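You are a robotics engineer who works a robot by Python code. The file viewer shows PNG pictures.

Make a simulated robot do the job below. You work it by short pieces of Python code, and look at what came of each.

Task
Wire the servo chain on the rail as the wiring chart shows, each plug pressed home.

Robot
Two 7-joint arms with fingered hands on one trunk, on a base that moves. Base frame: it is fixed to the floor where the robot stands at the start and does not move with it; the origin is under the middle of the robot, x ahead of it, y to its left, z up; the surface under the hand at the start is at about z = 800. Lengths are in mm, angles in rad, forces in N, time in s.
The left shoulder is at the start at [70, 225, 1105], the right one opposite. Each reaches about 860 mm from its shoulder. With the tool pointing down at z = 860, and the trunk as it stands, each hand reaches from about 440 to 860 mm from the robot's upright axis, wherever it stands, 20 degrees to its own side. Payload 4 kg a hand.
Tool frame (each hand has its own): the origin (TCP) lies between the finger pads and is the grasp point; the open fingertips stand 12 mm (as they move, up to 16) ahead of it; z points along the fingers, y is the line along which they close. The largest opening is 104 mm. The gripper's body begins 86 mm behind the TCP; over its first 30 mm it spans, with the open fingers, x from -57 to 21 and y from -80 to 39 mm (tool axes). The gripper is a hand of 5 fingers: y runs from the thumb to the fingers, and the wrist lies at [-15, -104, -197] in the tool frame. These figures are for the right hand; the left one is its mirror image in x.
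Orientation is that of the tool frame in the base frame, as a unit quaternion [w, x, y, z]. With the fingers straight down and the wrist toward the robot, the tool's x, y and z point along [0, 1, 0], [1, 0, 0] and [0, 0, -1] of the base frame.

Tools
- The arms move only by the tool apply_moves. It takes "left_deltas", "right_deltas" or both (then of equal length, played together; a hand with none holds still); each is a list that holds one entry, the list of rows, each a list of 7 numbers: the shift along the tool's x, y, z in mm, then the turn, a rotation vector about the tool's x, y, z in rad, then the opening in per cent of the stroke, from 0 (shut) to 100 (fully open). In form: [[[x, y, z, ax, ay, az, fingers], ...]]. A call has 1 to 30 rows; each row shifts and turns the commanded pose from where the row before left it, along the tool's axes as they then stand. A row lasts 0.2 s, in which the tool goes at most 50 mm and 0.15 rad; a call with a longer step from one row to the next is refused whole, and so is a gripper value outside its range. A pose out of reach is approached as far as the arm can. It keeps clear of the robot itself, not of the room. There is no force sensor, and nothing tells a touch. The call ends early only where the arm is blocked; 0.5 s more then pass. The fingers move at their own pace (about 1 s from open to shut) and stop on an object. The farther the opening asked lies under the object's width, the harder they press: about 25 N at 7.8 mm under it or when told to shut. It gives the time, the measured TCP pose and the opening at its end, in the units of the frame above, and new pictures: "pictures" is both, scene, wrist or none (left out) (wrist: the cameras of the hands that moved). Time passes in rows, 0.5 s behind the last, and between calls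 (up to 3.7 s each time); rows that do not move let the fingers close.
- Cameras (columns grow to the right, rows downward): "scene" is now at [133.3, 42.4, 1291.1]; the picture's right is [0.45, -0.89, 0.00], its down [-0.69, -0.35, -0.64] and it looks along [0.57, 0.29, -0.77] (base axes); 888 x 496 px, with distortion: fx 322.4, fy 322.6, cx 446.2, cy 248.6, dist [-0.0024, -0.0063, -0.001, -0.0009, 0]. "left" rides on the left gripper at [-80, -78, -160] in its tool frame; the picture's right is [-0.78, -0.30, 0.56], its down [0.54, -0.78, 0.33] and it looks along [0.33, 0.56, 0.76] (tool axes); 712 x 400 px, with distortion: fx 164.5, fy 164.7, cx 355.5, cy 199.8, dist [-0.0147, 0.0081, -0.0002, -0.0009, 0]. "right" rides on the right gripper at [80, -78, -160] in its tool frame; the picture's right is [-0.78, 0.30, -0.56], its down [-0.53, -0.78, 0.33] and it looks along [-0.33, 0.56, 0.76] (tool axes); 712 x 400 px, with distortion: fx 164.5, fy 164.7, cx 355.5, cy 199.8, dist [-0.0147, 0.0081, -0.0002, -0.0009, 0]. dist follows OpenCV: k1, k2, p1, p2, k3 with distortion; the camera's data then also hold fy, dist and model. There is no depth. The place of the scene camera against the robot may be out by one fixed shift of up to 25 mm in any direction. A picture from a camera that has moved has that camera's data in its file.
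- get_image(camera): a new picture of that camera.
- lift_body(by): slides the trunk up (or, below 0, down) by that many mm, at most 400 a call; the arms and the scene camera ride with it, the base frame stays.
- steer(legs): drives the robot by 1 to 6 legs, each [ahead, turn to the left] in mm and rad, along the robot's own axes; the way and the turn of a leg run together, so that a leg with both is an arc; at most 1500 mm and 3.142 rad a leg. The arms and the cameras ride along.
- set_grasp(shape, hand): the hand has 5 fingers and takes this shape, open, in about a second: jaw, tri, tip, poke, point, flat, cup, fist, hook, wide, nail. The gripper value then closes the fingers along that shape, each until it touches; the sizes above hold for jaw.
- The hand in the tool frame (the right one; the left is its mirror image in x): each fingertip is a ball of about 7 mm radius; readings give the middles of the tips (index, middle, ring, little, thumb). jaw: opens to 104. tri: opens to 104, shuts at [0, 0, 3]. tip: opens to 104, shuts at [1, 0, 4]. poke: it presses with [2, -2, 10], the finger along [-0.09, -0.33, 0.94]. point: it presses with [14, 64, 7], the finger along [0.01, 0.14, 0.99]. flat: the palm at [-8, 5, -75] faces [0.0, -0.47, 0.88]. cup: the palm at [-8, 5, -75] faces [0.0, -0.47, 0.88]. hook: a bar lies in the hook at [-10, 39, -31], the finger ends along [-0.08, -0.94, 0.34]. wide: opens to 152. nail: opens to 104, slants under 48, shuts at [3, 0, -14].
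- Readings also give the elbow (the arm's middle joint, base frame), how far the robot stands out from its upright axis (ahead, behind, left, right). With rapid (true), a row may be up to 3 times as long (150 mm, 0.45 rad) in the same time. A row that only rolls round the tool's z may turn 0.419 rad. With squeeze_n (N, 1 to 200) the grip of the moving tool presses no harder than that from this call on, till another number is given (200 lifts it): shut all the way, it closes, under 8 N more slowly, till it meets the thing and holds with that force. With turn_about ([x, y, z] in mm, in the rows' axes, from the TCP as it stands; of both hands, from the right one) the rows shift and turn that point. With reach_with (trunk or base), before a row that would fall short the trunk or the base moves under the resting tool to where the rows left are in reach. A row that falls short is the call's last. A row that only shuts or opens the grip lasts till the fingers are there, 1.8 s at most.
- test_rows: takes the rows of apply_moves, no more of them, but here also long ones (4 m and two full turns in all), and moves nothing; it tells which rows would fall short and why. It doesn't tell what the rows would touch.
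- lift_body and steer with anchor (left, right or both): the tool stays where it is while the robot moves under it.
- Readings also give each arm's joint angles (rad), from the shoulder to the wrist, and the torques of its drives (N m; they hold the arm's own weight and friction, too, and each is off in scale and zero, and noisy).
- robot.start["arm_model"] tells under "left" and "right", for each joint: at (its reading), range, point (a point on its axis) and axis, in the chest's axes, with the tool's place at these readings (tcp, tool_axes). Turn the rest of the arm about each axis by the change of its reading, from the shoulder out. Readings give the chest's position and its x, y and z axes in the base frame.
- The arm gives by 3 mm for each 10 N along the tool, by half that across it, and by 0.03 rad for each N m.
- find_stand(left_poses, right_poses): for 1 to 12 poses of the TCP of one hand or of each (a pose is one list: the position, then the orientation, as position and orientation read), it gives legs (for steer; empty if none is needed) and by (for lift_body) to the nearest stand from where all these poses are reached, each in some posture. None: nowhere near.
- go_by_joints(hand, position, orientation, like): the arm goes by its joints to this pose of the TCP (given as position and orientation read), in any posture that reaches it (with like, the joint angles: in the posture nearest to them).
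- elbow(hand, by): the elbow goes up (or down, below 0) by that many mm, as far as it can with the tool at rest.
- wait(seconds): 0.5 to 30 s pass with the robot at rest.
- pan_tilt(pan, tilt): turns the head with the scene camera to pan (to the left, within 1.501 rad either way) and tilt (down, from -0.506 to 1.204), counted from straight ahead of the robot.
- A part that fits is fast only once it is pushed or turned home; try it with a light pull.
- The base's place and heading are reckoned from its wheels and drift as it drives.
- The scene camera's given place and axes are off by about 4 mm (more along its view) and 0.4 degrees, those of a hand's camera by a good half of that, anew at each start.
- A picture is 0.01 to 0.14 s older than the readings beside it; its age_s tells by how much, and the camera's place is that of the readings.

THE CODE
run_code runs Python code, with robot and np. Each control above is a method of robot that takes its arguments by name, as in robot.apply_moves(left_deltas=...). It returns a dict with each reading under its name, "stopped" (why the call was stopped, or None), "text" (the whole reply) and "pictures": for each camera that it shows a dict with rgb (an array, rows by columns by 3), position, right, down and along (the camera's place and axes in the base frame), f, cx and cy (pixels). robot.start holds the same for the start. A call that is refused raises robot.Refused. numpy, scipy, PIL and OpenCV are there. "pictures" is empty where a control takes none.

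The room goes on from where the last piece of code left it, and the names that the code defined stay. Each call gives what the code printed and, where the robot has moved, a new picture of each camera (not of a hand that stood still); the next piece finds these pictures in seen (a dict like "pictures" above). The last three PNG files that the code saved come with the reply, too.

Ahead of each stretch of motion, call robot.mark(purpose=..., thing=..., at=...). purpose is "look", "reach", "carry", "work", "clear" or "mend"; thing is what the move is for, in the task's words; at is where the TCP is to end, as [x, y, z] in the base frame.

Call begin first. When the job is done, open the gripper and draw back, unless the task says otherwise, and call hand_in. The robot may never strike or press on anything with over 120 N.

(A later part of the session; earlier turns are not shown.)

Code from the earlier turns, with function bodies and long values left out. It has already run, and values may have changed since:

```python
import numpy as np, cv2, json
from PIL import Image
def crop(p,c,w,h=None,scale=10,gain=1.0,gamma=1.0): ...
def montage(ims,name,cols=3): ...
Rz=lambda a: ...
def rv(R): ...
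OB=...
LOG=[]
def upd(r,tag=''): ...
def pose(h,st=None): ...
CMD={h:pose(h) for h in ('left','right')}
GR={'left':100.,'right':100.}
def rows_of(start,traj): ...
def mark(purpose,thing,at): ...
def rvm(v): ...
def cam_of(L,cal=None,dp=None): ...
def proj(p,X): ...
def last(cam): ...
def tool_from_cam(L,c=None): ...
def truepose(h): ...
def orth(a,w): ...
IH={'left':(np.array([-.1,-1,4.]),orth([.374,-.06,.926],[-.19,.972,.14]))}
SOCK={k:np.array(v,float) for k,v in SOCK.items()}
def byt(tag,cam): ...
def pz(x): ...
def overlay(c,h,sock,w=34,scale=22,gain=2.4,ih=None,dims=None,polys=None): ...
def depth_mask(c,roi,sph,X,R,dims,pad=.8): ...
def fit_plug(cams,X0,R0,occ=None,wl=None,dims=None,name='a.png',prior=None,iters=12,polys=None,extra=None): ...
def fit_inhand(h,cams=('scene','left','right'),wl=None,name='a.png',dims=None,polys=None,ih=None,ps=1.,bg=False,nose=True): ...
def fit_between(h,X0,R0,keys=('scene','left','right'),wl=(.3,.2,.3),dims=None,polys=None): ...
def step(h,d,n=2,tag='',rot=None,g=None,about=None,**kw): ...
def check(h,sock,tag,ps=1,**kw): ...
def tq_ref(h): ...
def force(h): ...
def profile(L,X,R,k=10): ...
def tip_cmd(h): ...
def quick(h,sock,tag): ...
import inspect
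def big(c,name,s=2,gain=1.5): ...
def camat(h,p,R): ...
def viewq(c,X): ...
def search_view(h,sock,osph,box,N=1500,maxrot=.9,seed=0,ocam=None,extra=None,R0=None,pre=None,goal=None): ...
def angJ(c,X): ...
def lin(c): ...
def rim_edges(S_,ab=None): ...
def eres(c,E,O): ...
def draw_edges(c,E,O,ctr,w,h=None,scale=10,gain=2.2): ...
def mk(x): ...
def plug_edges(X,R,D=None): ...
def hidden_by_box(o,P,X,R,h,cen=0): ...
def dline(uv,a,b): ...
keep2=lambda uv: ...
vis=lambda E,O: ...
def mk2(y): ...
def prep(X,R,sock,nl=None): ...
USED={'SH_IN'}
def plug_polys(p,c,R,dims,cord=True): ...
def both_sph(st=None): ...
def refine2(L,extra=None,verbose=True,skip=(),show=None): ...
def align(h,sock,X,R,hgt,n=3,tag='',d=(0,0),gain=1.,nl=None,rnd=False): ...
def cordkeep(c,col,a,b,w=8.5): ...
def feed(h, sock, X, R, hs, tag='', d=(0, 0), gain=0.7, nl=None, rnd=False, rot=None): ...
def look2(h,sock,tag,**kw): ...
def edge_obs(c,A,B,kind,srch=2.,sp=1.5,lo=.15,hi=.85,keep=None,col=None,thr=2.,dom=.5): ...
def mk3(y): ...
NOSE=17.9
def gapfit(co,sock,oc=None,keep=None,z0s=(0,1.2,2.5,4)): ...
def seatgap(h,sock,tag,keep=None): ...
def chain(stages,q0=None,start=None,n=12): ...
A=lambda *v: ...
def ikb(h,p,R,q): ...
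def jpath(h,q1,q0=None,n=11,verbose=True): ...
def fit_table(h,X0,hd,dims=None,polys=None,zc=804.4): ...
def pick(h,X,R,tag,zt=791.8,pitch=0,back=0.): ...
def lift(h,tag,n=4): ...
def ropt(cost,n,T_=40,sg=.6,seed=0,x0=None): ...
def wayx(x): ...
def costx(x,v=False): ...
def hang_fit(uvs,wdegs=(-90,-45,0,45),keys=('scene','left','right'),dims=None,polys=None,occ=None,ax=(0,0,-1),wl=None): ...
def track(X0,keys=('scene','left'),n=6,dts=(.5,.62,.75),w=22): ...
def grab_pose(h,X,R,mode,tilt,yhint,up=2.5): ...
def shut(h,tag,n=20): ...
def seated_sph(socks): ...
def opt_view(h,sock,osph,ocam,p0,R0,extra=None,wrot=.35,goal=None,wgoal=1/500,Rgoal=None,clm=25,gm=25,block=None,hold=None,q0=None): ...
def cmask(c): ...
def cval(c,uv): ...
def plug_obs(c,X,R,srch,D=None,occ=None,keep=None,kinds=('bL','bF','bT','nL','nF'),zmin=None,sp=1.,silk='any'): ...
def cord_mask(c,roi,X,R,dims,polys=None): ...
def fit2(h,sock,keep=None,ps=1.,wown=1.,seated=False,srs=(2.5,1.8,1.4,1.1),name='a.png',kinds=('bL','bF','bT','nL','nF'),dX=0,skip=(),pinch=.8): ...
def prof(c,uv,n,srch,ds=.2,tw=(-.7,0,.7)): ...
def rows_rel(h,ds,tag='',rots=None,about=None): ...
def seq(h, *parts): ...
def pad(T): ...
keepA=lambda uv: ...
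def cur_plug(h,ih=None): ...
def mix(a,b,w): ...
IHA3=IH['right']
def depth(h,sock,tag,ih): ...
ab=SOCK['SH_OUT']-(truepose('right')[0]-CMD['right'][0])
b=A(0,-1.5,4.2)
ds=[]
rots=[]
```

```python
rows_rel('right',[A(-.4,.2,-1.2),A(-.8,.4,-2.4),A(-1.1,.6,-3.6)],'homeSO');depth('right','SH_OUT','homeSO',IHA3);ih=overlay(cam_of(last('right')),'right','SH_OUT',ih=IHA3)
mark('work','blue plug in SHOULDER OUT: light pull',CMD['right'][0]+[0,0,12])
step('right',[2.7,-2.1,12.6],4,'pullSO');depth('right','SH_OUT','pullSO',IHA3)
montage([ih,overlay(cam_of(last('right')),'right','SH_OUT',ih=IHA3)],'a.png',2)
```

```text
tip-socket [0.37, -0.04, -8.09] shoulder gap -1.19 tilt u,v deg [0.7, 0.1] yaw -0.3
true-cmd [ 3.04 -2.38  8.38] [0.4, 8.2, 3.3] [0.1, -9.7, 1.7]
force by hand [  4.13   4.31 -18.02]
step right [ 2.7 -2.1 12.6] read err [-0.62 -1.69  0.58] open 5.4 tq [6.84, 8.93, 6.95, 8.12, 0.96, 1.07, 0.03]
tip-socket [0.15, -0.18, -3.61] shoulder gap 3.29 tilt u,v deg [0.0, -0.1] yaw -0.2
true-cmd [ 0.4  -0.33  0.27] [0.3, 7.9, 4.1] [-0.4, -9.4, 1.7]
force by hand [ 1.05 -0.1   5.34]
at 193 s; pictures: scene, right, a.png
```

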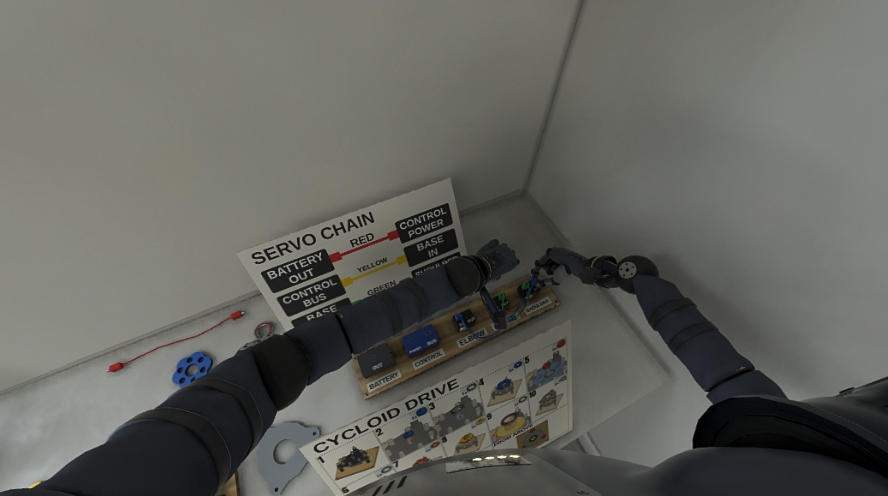

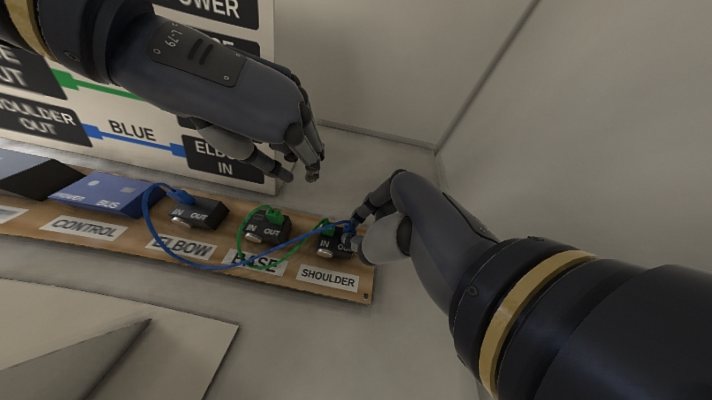

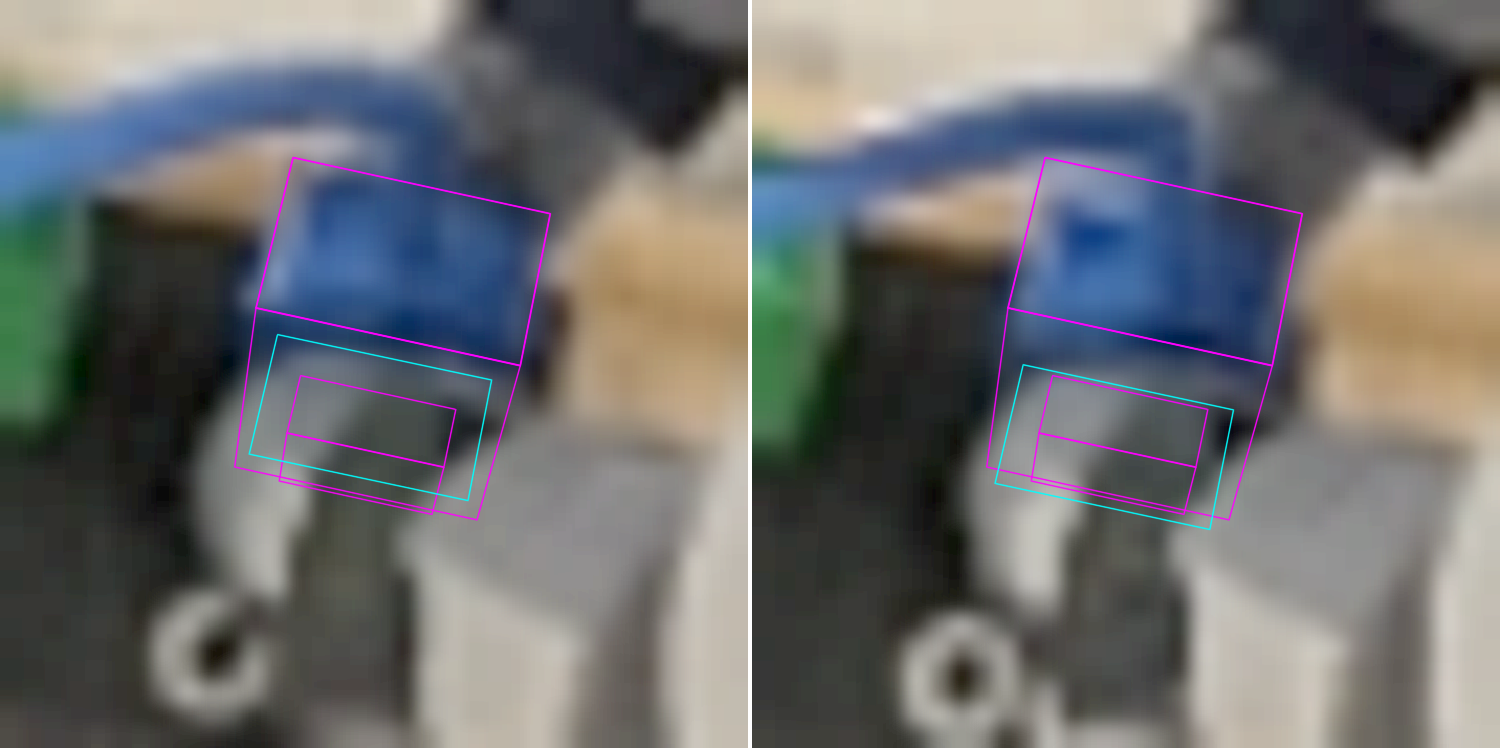

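```python
ims=[crop(byt(t,'left')['p'],(384,168),36,36,scale=14,gain=2.6,gamma=.75)[0] for t in ('inSO3','homeSO','pullSO')]
for t in ('inSO3','homeSO','pullSO'):
    c=refine2(byt(t,'right'),None,False,skip=('SH_OUT',));g=np.mgrid[-25:25:.1,-40:40:.1]
    P=np.c_[583.9-g[0].ravel(),-241-g[1].ravel(),np.full(g[0].size,858.)];uv=proj(c,P)
    im=cv2.remap(c['rgb'],uv[:,0].reshape(500,800).astype(np.float32),uv[:,1].reshape(500,800).astype(np.float32),cv2.INTER_CUBIC)[:,150:654]
    im=(np.clip(im/255*2.4,0,1)**.75*255).astype(np.uint8).copy()
    for k in ('SH_IN','SH_OUT'):
        x0=int((-241-SOCK[k][1]+40)*10-150);cv2.rectangle(im,(x0-69,250-44),(x0+69,250+44),(255,0,255),1)
    ims.append(im)
montage(ims,'a.png',3)
```

```text
at 193 s; pictures: a.png
```

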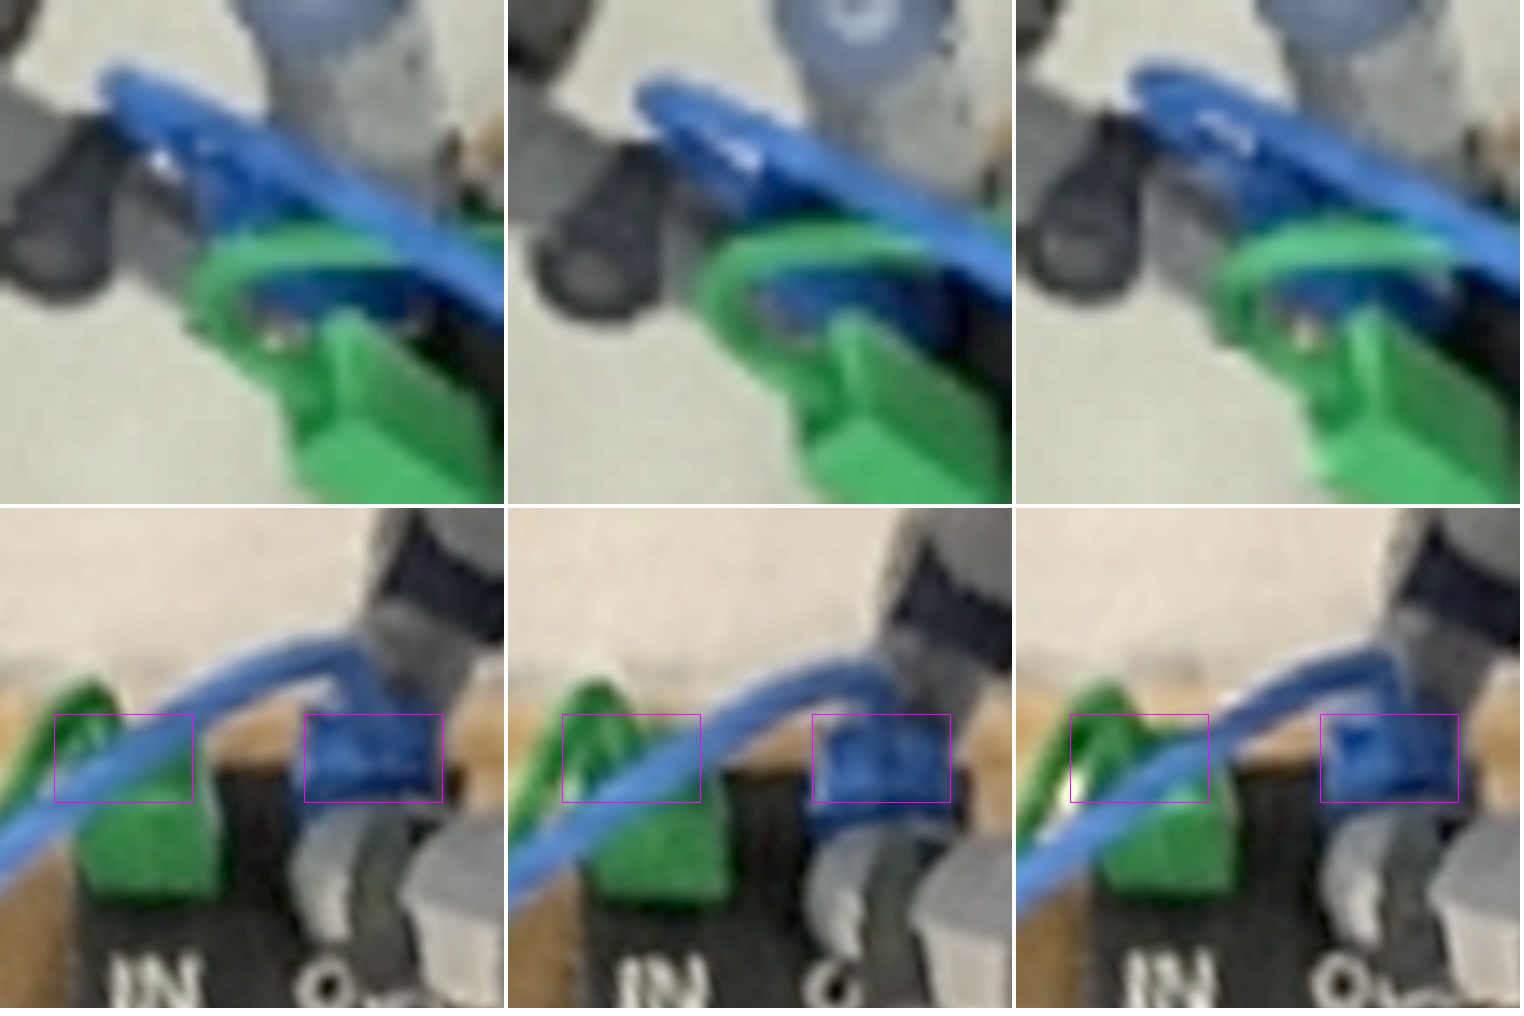

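```python
depth('right','SH_OUT','pullSO2',IHA3)
for t in ('b16','mouthSO','inSO','inSO2','inSO3','inSO4','homeSO','pullSO','pullSO2'):
    s=byt(t,'right')['st'];print(t,s['clock'],s['right_joint torques'],pose('right',s)[0],tool_from_cam(byt(t,'right'))[0],s['right_opening'])
for L in LOG:
    if L['cam']=='right' and 72<L['st']['clock']<91: s=L['st'];print(L['tag'],s['clock'],s['right_joint torques'],pose('right',s)[0],tool_from_cam(L)[0],s['right_opening'])
ims=[crop(byt(t,'left')['p'],(384,168),36,36,scale=14,gain=2.6,gamma=.75)[0] for t in ('inSO4','homeSO','pullSO2')];montage(ims,'a.png',3)
```

```text
tip-socket [0.16, -0.17, -3.62] shoulder gap 3.28 tilt u,v deg [0.0, -0.1] yaw -0.2
true-cmd [ 0.4  -0.32  0.27] [0.3, 7.9, 4.1] [-0.4, -9.4, 1.7]
force by hand [ 1.05 -0.1   5.34]
b16 182.8 [4.0, 8.32, 5.14, 5.93, 0.1, 0.52, -0.15] [ 583.5  -256.16  869.9 ] [ 583.77 -255.21  869.51] 7.1
mouthSO 183.9 [4.67, 8.56, 5.71, 6.01, 0.27, 0.45, -0.2] [ 582.94 -256.93  860.  ] [ 583.69 -255.48  860.31] 7.1
inSO 185.3 [1.4, 6.65, 2.35, 3.17, -0.6, -0.4, -0.29] [ 583.38 -256.54  857.1 ] [ 583.69 -256.06  857.16] 7.0
inSO2 186.8 [1.33, 5.76, 1.83, 2.31, -0.68, -0.44, -0.4] [ 584.07 -256.35  857.2 ] [ 584.42 -255.98  856.66] 6.8
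inSO3 189.2 [1.72, 6.3, 2.76, 3.89, -0.4, 0.06, -0.24] [ 583.9  -254.93  856.1 ] [ 583.81 -255.16  855.94] 6.8
inSO4 190.7 [1.4, 6.24, 2.02, 3.1, -0.52, -0.39, -0.35] [ 583.97 -256.    851.  ] [ 584.12 -255.36  850.94] 6.8
homeSO 191.4 [-0.18, 4.77, 1.02, 1.45, -1.13, -0.53, -0.53] [ 583.45 -257.62  851.6 ] [ 583.92 -255.42  850.8 ] 6.8
pullSO 193.2 [6.84, 8.93, 6.95, 8.12, 0.96, 1.07, 0.03] [ 582.97 -256.83  855.6 ] [ 583.98 -255.47  855.29] 5.4
pullSO2 193.2 [6.84, 8.93, 6.95, 8.12, 0.96, 1.07, 0.03] [ 582.97 -256.83  855.6 ] [ 583.99 -255.46  855.28] 5.4
g14 73.5 [7.43, 2.75, 4.53, 4.84, -0.36, 0.68, -0.13] [ 609.76  -64.03 1072.9 ] [ 609.31  -64.49 1072.3 ] 2.3
g15 76.4 [4.81, 7.86, 5.72, 5.47, 0.0, 0.63, -0.09] [ 584.16 -231.36  876.9 ] [ 583.88 -229.97  875.44] 2.3
g15 76.4 [4.81, 7.86, 5.72, 5.47, 0.0, 0.63, -0.09] [ 584.16 -231.36  876.9 ] [ 583.87 -229.98  875.45] 2.3
g16 77.6 [5.81, 8.15, 5.7, 4.94, 0.33, 0.46, -0.18] [ 587.6  -231.43  864.1 ] [ 587.45 -228.86  864.25] 2.2
g17 78.3 [5.13, 8.11, 5.78, 4.87, 0.21, 0.45, -0.23] [ 586.5  -231.28  862.4 ] [ 585.82 -229.52  861.03] 1.8
g18 79.1 [3.24, 7.35, 3.65, 4.33, -0.39, 0.24, -0.23] [ 587.03 -230.93  858.6 ] [ 586.37 -230.14  858.7 ] 2.2
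g19 79.9 [1.26, 6.92, 2.77, 2.41, -0.95, 0.03, -0.53] [ 586.45 -232.74  857.4 ] [ 586.36 -231.04  857.62] 2.2
g20 80.8 [-0.5, 5.13, 0.6, 0.99, -1.5, -0.2, -0.48] [ 587.3  -233.01  857.8 ] [ 586.71 -231.7   856.67] 2.2
g21 81.9 [4.24, 9.12, 5.71, 5.32, 0.17, 0.35, -0.21] [ 584.68 -230.06  859.9 ] [ 585.22 -229.    859.47] 1.6
g22 82.6 [4.76, 8.13, 5.09, 4.06, -0.3, 0.28, -0.28] [ 585.   -230.69  859.6 ] [ 585.58 -229.69  859.2 ] 1.6
g23 83.2 [3.07, 7.64, 3.93, 2.79, -0.61, -0.02, -0.41] [ 586.02 -231.13  858.1 ] [ 585.94 -229.8   858.12] 1.9
g24 84.1 [3.34, 8.13, 3.1, 2.14, -0.88, -0.03, -0.46] [ 586.97 -231.12  858.  ] [ 587.46 -230.4   857.39] 1.9
g24 84.1 [3.34, 8.13, 3.1, 2.14, -0.88, -0.03, -0.46] [ 586.97 -231.12  858.  ] [ 587.46 -230.4   857.4 ] 1.9
g25 85.4 [2.08, 8.28, 4.35, 3.8, -0.57, 0.09, -0.26] [ 586.5  -231.91  855.8 ] [ 586.46 -230.4   856.26] 1.5
g25 85.4 [2.08, 8.28, 4.35, 3.8, -0.57, 0.09, -0.26] [ 586.5  -231.91  855.8 ] [ 586.46 -230.4   856.26] 1.5
g26 86.3 [1.17, 7.29, 2.11, 1.13, -1.06, -0.36, -0.51] [ 586.   -231.85  855.8 ] [ 586.43 -231.14  855.04] 1.6
g26 86.3 [1.17, 7.29, 2.11, 1.13, -1.06, -0.36, -0.51] [ 586.   -231.85  855.8 ] [ 586.43 -231.14  855.04] 1.6
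g27 87.2 [0.19, 7.92, 3.65, 2.55, -0.61, -0.42, -0.39] [ 582.61 -231.92  852.6 ] [ 584.14 -230.56  852.27] 1.4
g27 87.2 [0.19, 7.92, 3.65, 2.55, -0.61, -0.42, -0.39] [ 582.61 -231.92  852.6 ] [ 584.14 -230.55  852.27] 1.4
g28 88.3 [-2.64, 7.18, 0.56, -0.95, -1.48, -1.17, -0.64] [ 584.75 -230.19  851.7 ] [ 584.18 -230.35  851.13] 1.6
g28 88.3 [-2.64, 7.18, 0.56, -0.95, -1.48, -1.17, -0.64] [ 584.75 -230.19  851.7 ] [ 584.18 -230.35  851.14] 1.6
pull1 89.4 [3.14, 8.9, 5.44, 5.16, -0.13, 0.21, -0.16] [ 583.52 -230.74  852.4 ] [ 584.16 -230.13  852.83] 1.6
pull1c 89.4 [3.14, 8.9, 5.44, 5.16, -0.13, 0.21, -0.16] [ 583.52 -230.74  852.4 ] [ 584.16 -230.13  852.83] 1.6
pull2 90.0 [4.05, 8.63, 6.2, 6.74, 0.25, 0.52, -0.05] [ 584.47 -231.05  854.  ] [ 583.9  -229.86  853.33] 1.6
pull2c 90.0 [4.05, 8.63, 6.2, 6.74, 0.25, 0.52, -0.05] [ 584.47 -231.05  854.  ] [ 583.9  -229.86  853.33] 1.6
at 193 s; pictures: a.png
```

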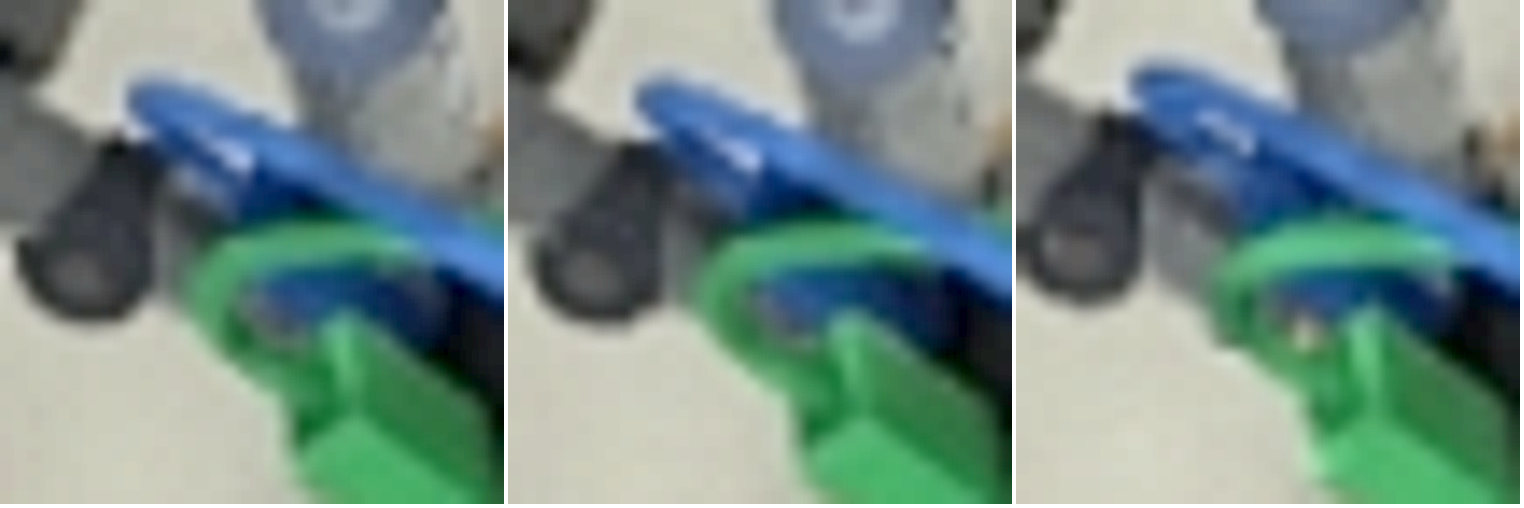

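```python
mark('mend','blue plug in SHOULDER OUT: lift clear, press again',CMD['right'][0]+[0,0,14])
step('right',[0,0,14.],4,'liftSO')
depth('right','SH_OUT','liftSO',IHA3);IH['right']=IHA3
d,X,R=fit2('right','SH_OUT',ps=.6,skip=('SH_OUT',))
```

```text
step right [ 0.  0. 14.] read err [ 0.49 -1.21  1.78] open 5.4 tq [4.83, 7.73, 5.53, 5.88, 0.16, 0.58, -0.12]
tip-socket [0.16, -0.63, 10.65] shoulder gap 17.55 tilt u,v deg [0.1, -0.0] yaw -0.3
true-cmd [ 0.39 -0.8   0.53] [0.6, 8.1, 2.8] [0.6, -9.5, 1.6]
force by hand [ 2.11  0.63 -2.12]
refine2 left 5 ['BASE_IN'] 14 med 0.15 [-0.08  0.72 -0.9 ] [ 0.05  0.05 -0.06]
refine2 right 14 ['BUS', 'BASE_IN'] 20 med 0.24 [ 0.4  -0.15 -0.32] [-0.    0.09  0.02]
in tool [-0.51, -0.79, 4.43] axis [-0.479, 0.02, 0.878] pinch in plug [-2.49  0.1  -0.13] change [-0.44 -0.22  0.04] [-0.09 -3.05 -1.19] n 27 med 0.14
tip-socket [0.67, -0.89, 10.72] shoulder gap 17.61 tilt u,v deg [3.1, -0.1] yaw -1.4
true-cmd [ 0.39 -0.8   0.53] [0.23 0.02 0.34]
at 195 s; pictures: scene, right, a.png
```

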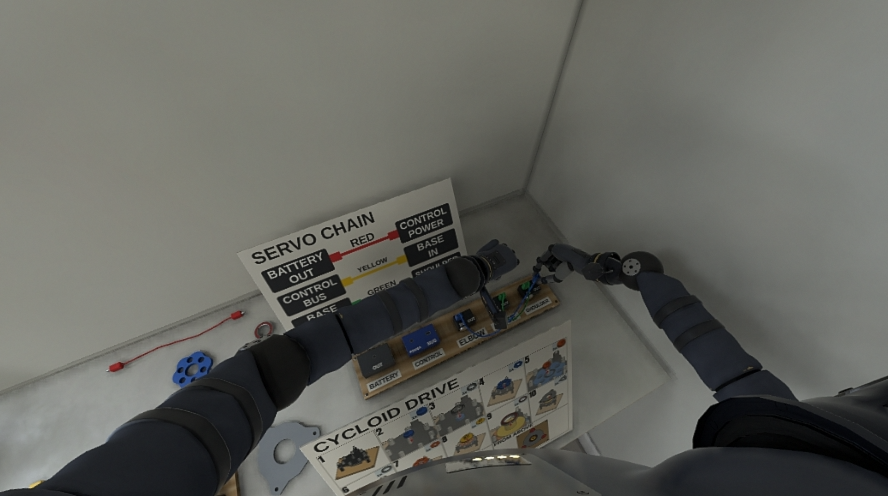

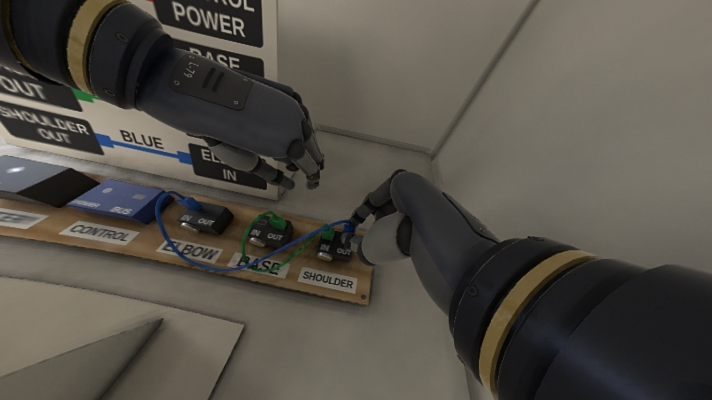

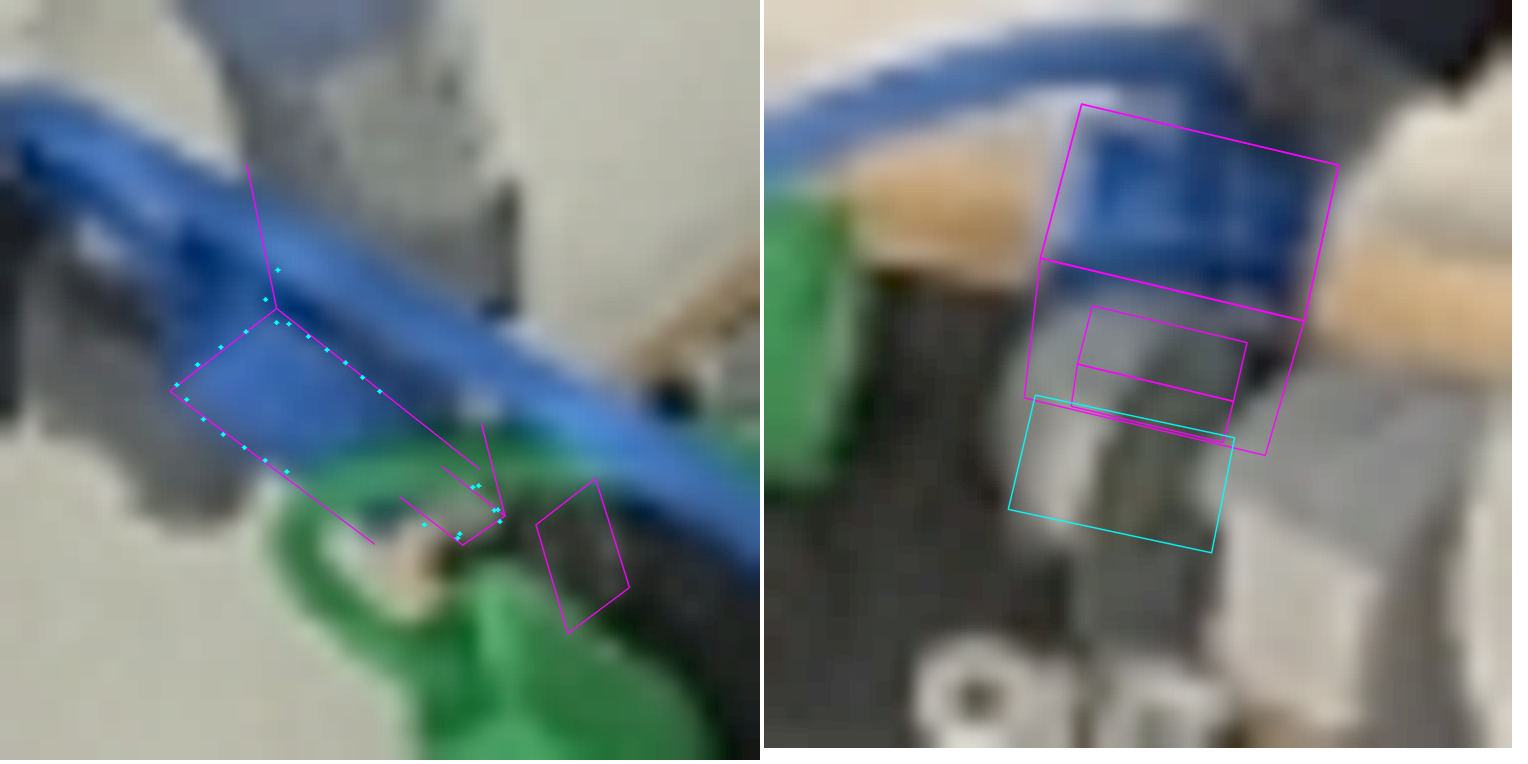

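```python
IH['right']=mix(IHA3,IH['right'],.6);IHA4=IH['right'];X,R=cur_plug('right');prep(X,R,'SH_OUT');tq_ref('right')
def rock_in(h,sock,X,R,ff,tag,pre=(4,1.2,-.4,-2),z1=-3.5,z2=-7.5,z3=-12.5,yaw=(3.5,2.),nl=None,rnd=False,dith=.5,gain=1.):
    # straighten, enter, then press with a slight twist to and fro; ff: sideways give per mm of load
    nl=NOSE if nl is None else nl
    if rnd: ax=np.cross(R[:,0],[0,0,-1]);w=ax/max(np.linalg.norm(ax),1e-9)*np.arcsin(np.linalg.norm(ax))
    else: w=rv(orth([0,0,-1],[0,np.sign(R[1,1]),0])@R.T)
    w=w*gain;tip=X+R[:,0]*nl;ab=tip-(truepose(h)[0]-CMD[h][0]);p,Rc=CMD[h];L_=[(z,0,0) for z in pre]
    L_+=[(z1+(z2-z1)*i/5,yaw[0]*np.sin(2*np.pi*(i+1)/6),dith*np.sin(2*np.pi*(i+1)/6)) for i in range(6)]
    if z3 is not None: L_+=[(z2+(z3-z2)*i/6,yaw[1]*np.sin(2*np.pi*i/6),dith*.6*np.sin(2*np.pi*i/6)) for i in range(1,7)]
    tr=[]
    for z,a,dd in L_:
        load=np.clip(-z-1.8,0,5);Q=Rz(np.radians(-a))@rvm(w)
        tr.append((ab+Q@(p-ab)+SOCK[sock]+[-ff[0]*load-dd,-ff[1]*load,z]-tip,Q@Rc,GR[h]))
    upd(robot.apply_moves(**{h+'_deltas':[rows_of(CMD[h],tr)]}),tag);CMD[h]=tr[-1][:2];print('rot',np.degrees(w),'shift',CMD[h][0]-p)
rock_in('right','SH_OUT',X,R,(.24,-.16),'inSO5')
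depth('right','SH_OUT','inSO5',IHA4)
montage([overlay(refine2(last('left'),None,False,skip=('SH_OUT',)),'right','SH_OUT'),overlay(cam_of(last('right')),'right','SH_OUT')],'a.png',2);print(truepose('right')[0])
```

```text
tip-socket [0.46, -0.78, 10.69] shoulder gap 17.58 tilt u,v deg [1.9, -0.1] yaw -1.0
rot [0.08 1.89 0.97] shift [ -0.9    1.55 -23.19]
tip-socket [0.23, -0.6, -7.56] shoulder gap -0.66 tilt u,v deg [0.5, -0.1] yaw -0.0
true-cmd [ 1.61 -2.15  5.48] [0.6, 8.1, 2.8] [0.3, -9.3, 2.1]
force by hand [-2.18  1.25 -7.26]
[ 584.29 -255.73  851.31]
at 199 s; pictures: scene, right, a.png
```

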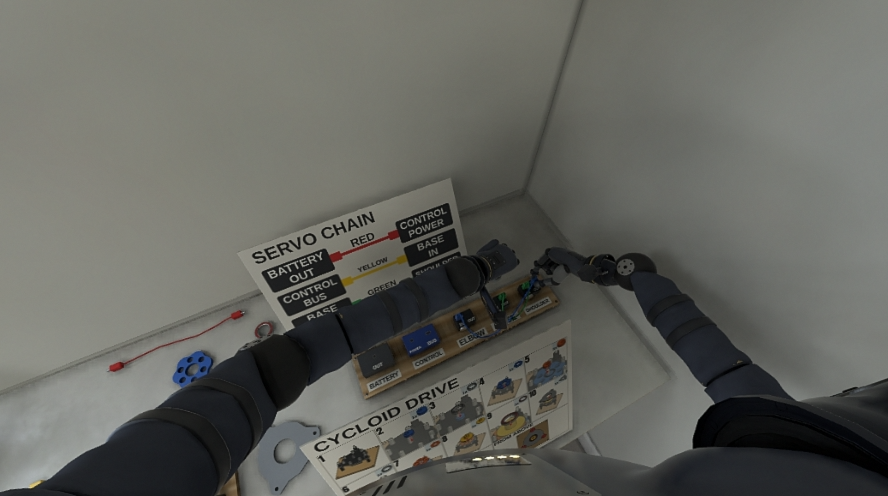

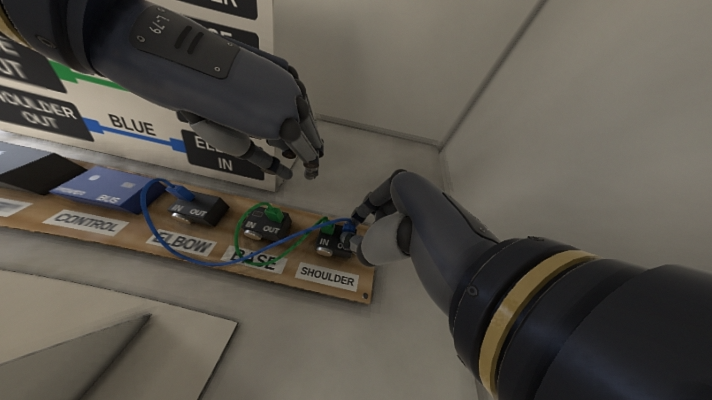

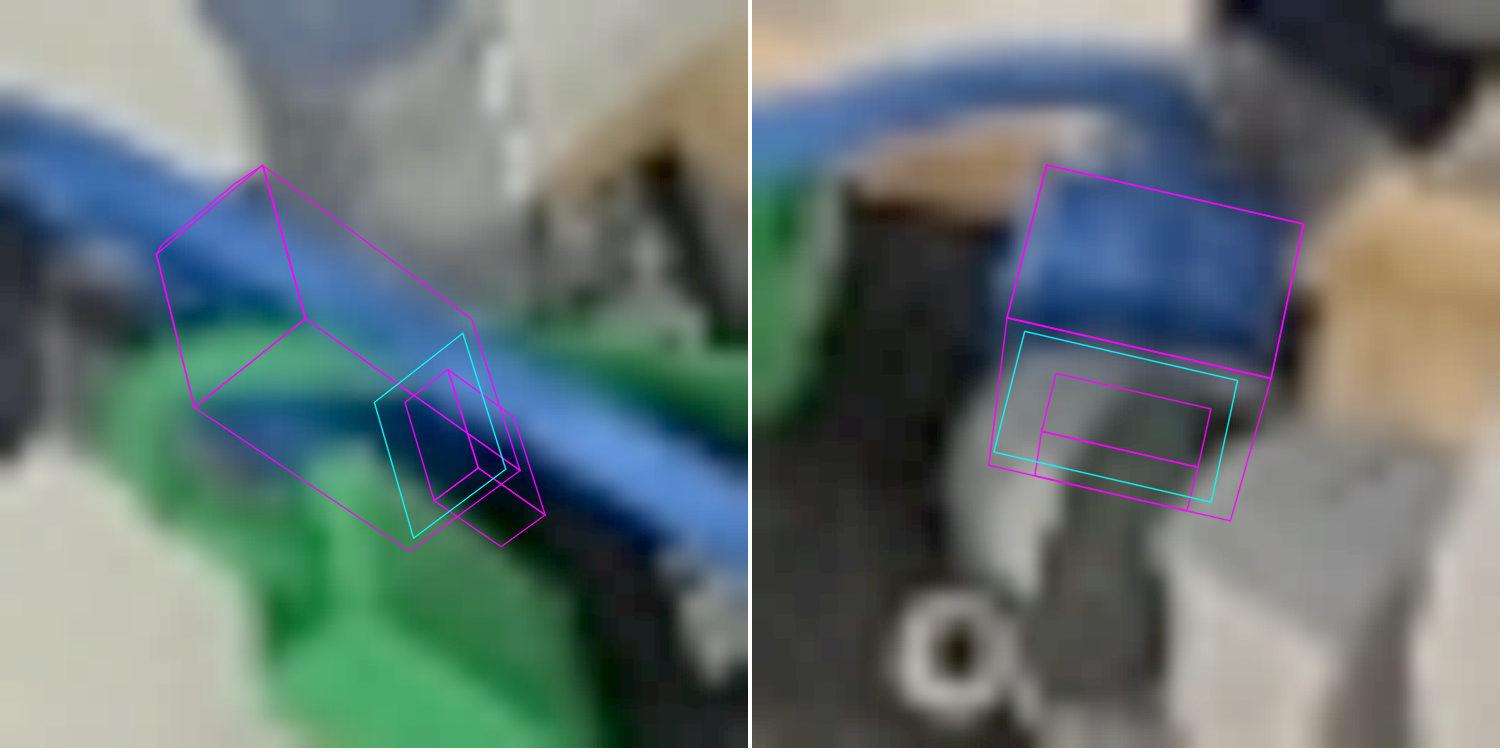

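```python
mark('work','blue plug into SHOULDER OUT',CMD['right'][0]-[0,0,4])
rows_rel('right',[A(-.4,.5,-1.3),A(-.8,.9,-2.6),A(-1.1,1.2,-4)],'homeSO2');depth('right','SH_OUT','homeSO2',IHA4);zs=truepose('right')[0].copy();print(zs)
def light_pull(h,seat,base,tag,up=3.5):
    p=CMD[h][0];n=seat-base-p;mark('work','light pull on the plug',seat+[0,0,2])
    rows_rel(h,[(n+[0,0,1.5])*.4,(n+[0,0,1.5])*.8,n+[0,0,up-.8],n+[0,0,up],n+[0,0,up],n+[0,0,1.2]],tag)
light_pull('right',zs,A(.39,-.8,.53),'pullSO3');depth('right','SH_OUT','pullSO3',IHA4);print(truepose('right')[0])
def topview(tag,k0='SH_IN',k1='SH_OUT'):
    c=refine2(byt(tag,'right'),None,False,skip=(k1,));g=np.mgrid[-25:25:.1,-25:25:.1];vm=(SOCK[k0][1]+SOCK[k1][1])/2
    P=np.c_[583.9-g[0].ravel(),vm-g[1].ravel(),np.full(g[0].size,858.)];uv=proj(c,P)
    im=cv2.remap(c['rgb'],uv[:,0].reshape(500,500).astype(np.float32),uv[:,1].reshape(500,500).astype(np.float32),cv2.INTER_CUBIC);im=(np.clip(im/255*2.4,0,1)**.75*255).astype(np.uint8).copy()
    for k in (k0,k1): x0=int((vm-SOCK[k][1]+25)*10);cv2.rectangle(im,(x0-69,250-44),(x0+69,250+44),(255,0,255),1)
    return im
ts=('homeSO','homeSO2','pullSO3')
montage([crop(byt(t,'left')['p'],(384,168),36,36,scale=14,gain=2.6,gamma=.75)[0] for t in ts]+[topview(t) for t in ts],'a.png',3)
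```

```text
tip-socket [0.69, -0.32, -8.85] shoulder gap -1.95 tilt u,v deg [0.9, -0.1] yaw -0.3
true-cmd [ 3.03 -3.09  8.19] [0.6, 8.1, 2.8] [0.3, -9.3, 2.1]
force by hand [ -1.44   1.89 -12.1 ]
[ 584.61 -255.48  850.02]
tip-socket [0.43, -0.38, -7.14] shoulder gap -0.24 tilt u,v deg [0.3, -0.0] yaw -0.1
true-cmd [ 0.36 -0.87  1.03] [0.6, 8.1, 2.8] [0.1, -9.2, 2.1]
force by hand [0.6  0.52 0.25]
[ 584.58 -255.55  851.72]
at 201 s; pictures: scene, a.png
```

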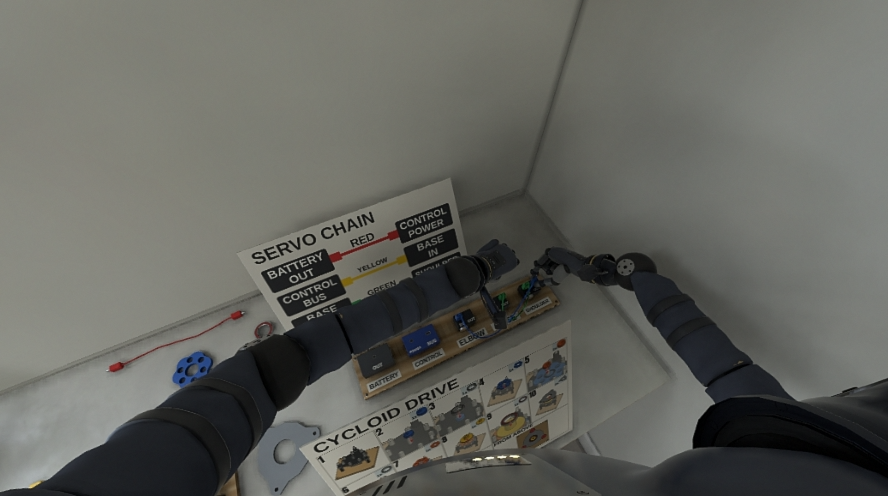

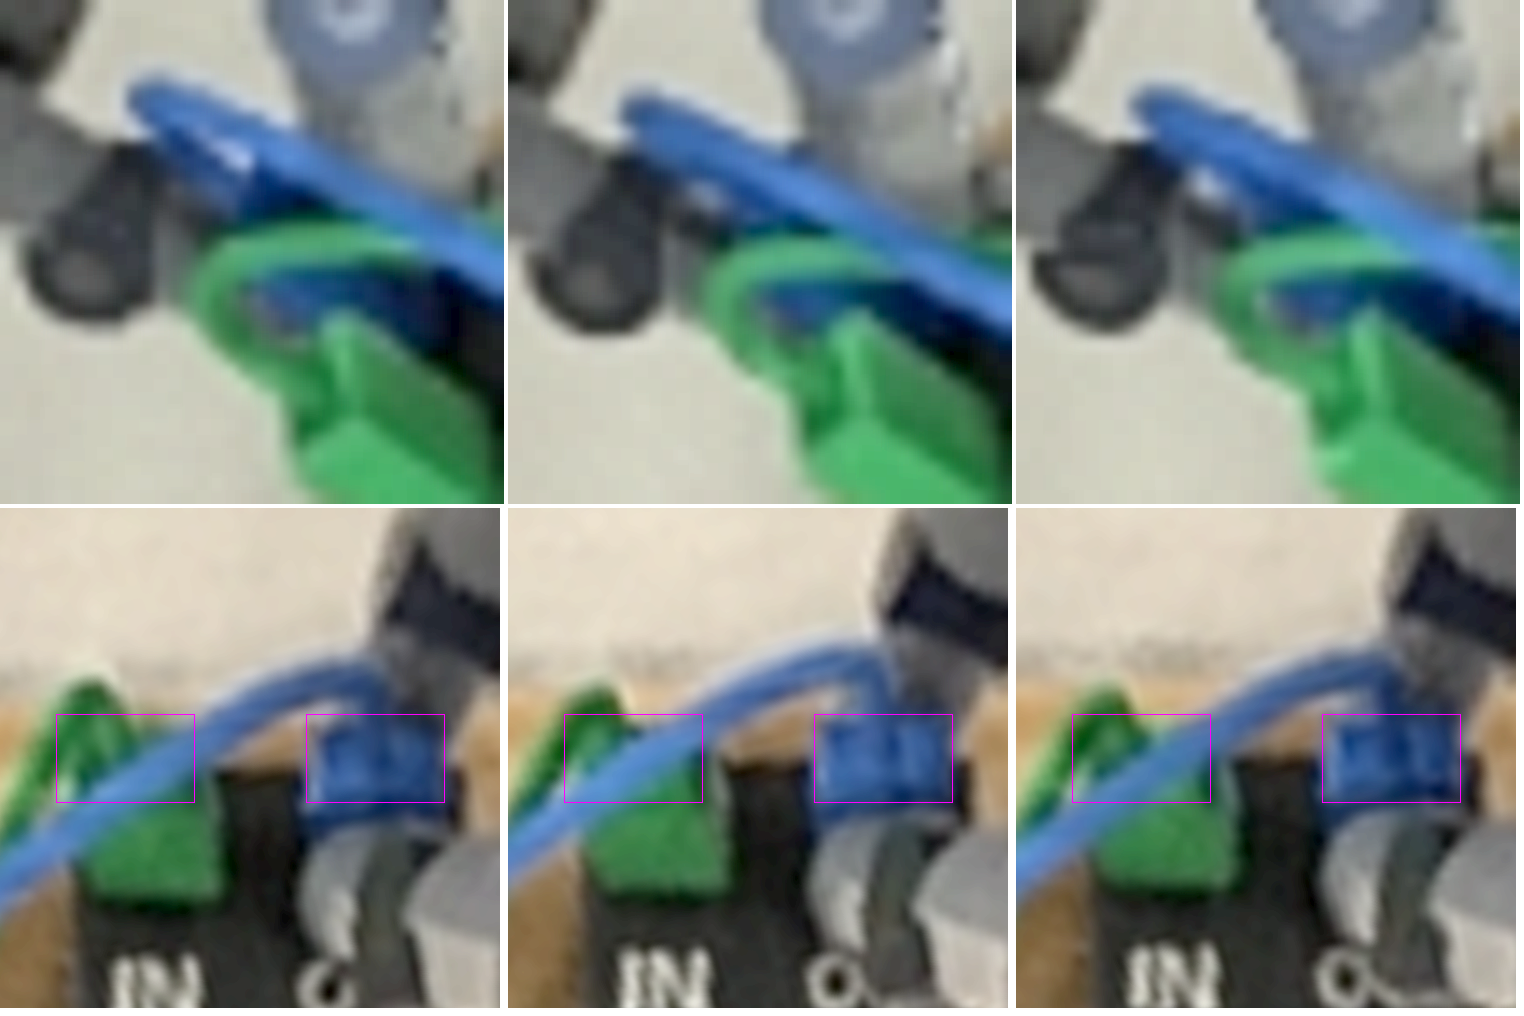

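```python
mark('work','blue plug into SHOULDER OUT',zs)
dd=A(zs[0]-.4-3.4,zs[1]+.1+3.5,839.6)-CMD['right'][0]
rows_rel('right',[dd*.3,dd*.6,dd*.85,dd],'homeSO3');depth('right','SH_OUT','homeSO3',IHA4);print(truepose('right')[0])
```

```text
tip-socket [0.59, -0.46, -8.97] shoulder gap -2.07 tilt u,v deg [1.1, -0.1] yaw -0.4
true-cmd [ 3.62 -3.74 10.3 ] [1.2, 8.0, 3.5] [0.5, -9.4, 1.9]
force by hand [  0.71   3.06 -17.54]
[ 584.43 -255.62  849.9 ]
at 202 s; pictures: scene
```

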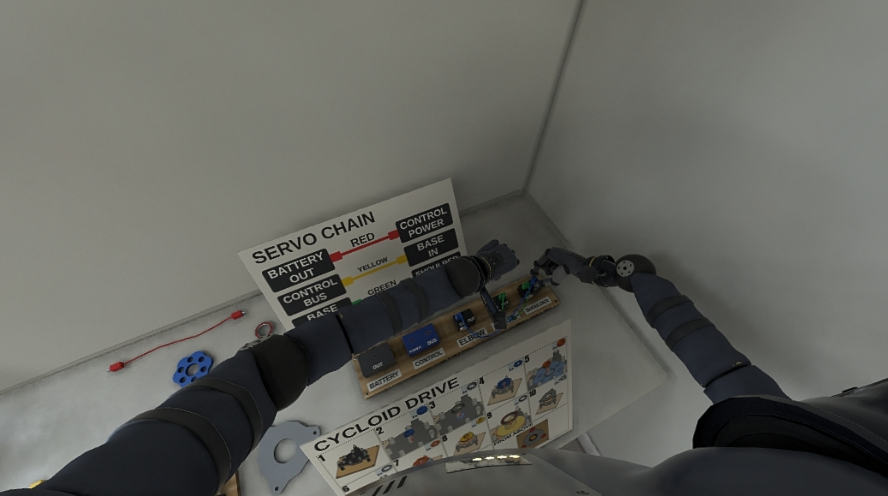

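```python
USED.add('SH_OUT')
def orthoT(c,u0,u1,v0,v1,z,res=.5,gain=1.6):
    U,V=np.mgrid[u1:u0:-res,v1:v0:-res];uv=proj(c,np.c_[U.ravel(),V.ravel(),np.full(U.size,z)])
    im=cv2.remap(c['rgb'],uv[:,0].reshape(U.shape).astype(np.float32),uv[:,1].reshape(U.shape).astype(np.float32),cv2.INTER_CUBIC);im=(np.clip(im/255*gain,0,1)**.8*255).astype(np.uint8).copy()
    for u in range(int(np.ceil(u0/50))*50,int(u1),50): cv2.line(im,(0,int((u1-u)/res)),(12,int((u1-u)/res)),(255,0,255));cv2.putText(im,str(u),(14,int((u1-u)/res)+4),0,.4,(255,0,255))
    for v in range(int(np.ceil(v0/50))*50,int(v1),50): cv2.line(im,(int((v1-v)/res),0),(int((v1-v)/res),12),(255,0,255));cv2.putText(im,str(v),(int((v1-v)/res)-12,24),0,.4,(255,0,255))
    return im
Ls=byt('b10c','scene');Ll=byt('g5','left')
Image.fromarray(orthoT(cam_of(Ls),400,900,280,900,804,.5)).save('a.png');Image.fromarray(orthoT(cam_of(Ll),400,900,280,900,804,.5)).save('b.png')
print(cam_of(Ls)['position'],cam_of(Ll)['position']);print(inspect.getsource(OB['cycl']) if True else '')
```

```text
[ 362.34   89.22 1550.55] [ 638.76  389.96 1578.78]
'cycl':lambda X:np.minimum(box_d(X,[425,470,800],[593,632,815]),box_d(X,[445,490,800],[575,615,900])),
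at 202 s; pictures: a.png, b.png
```

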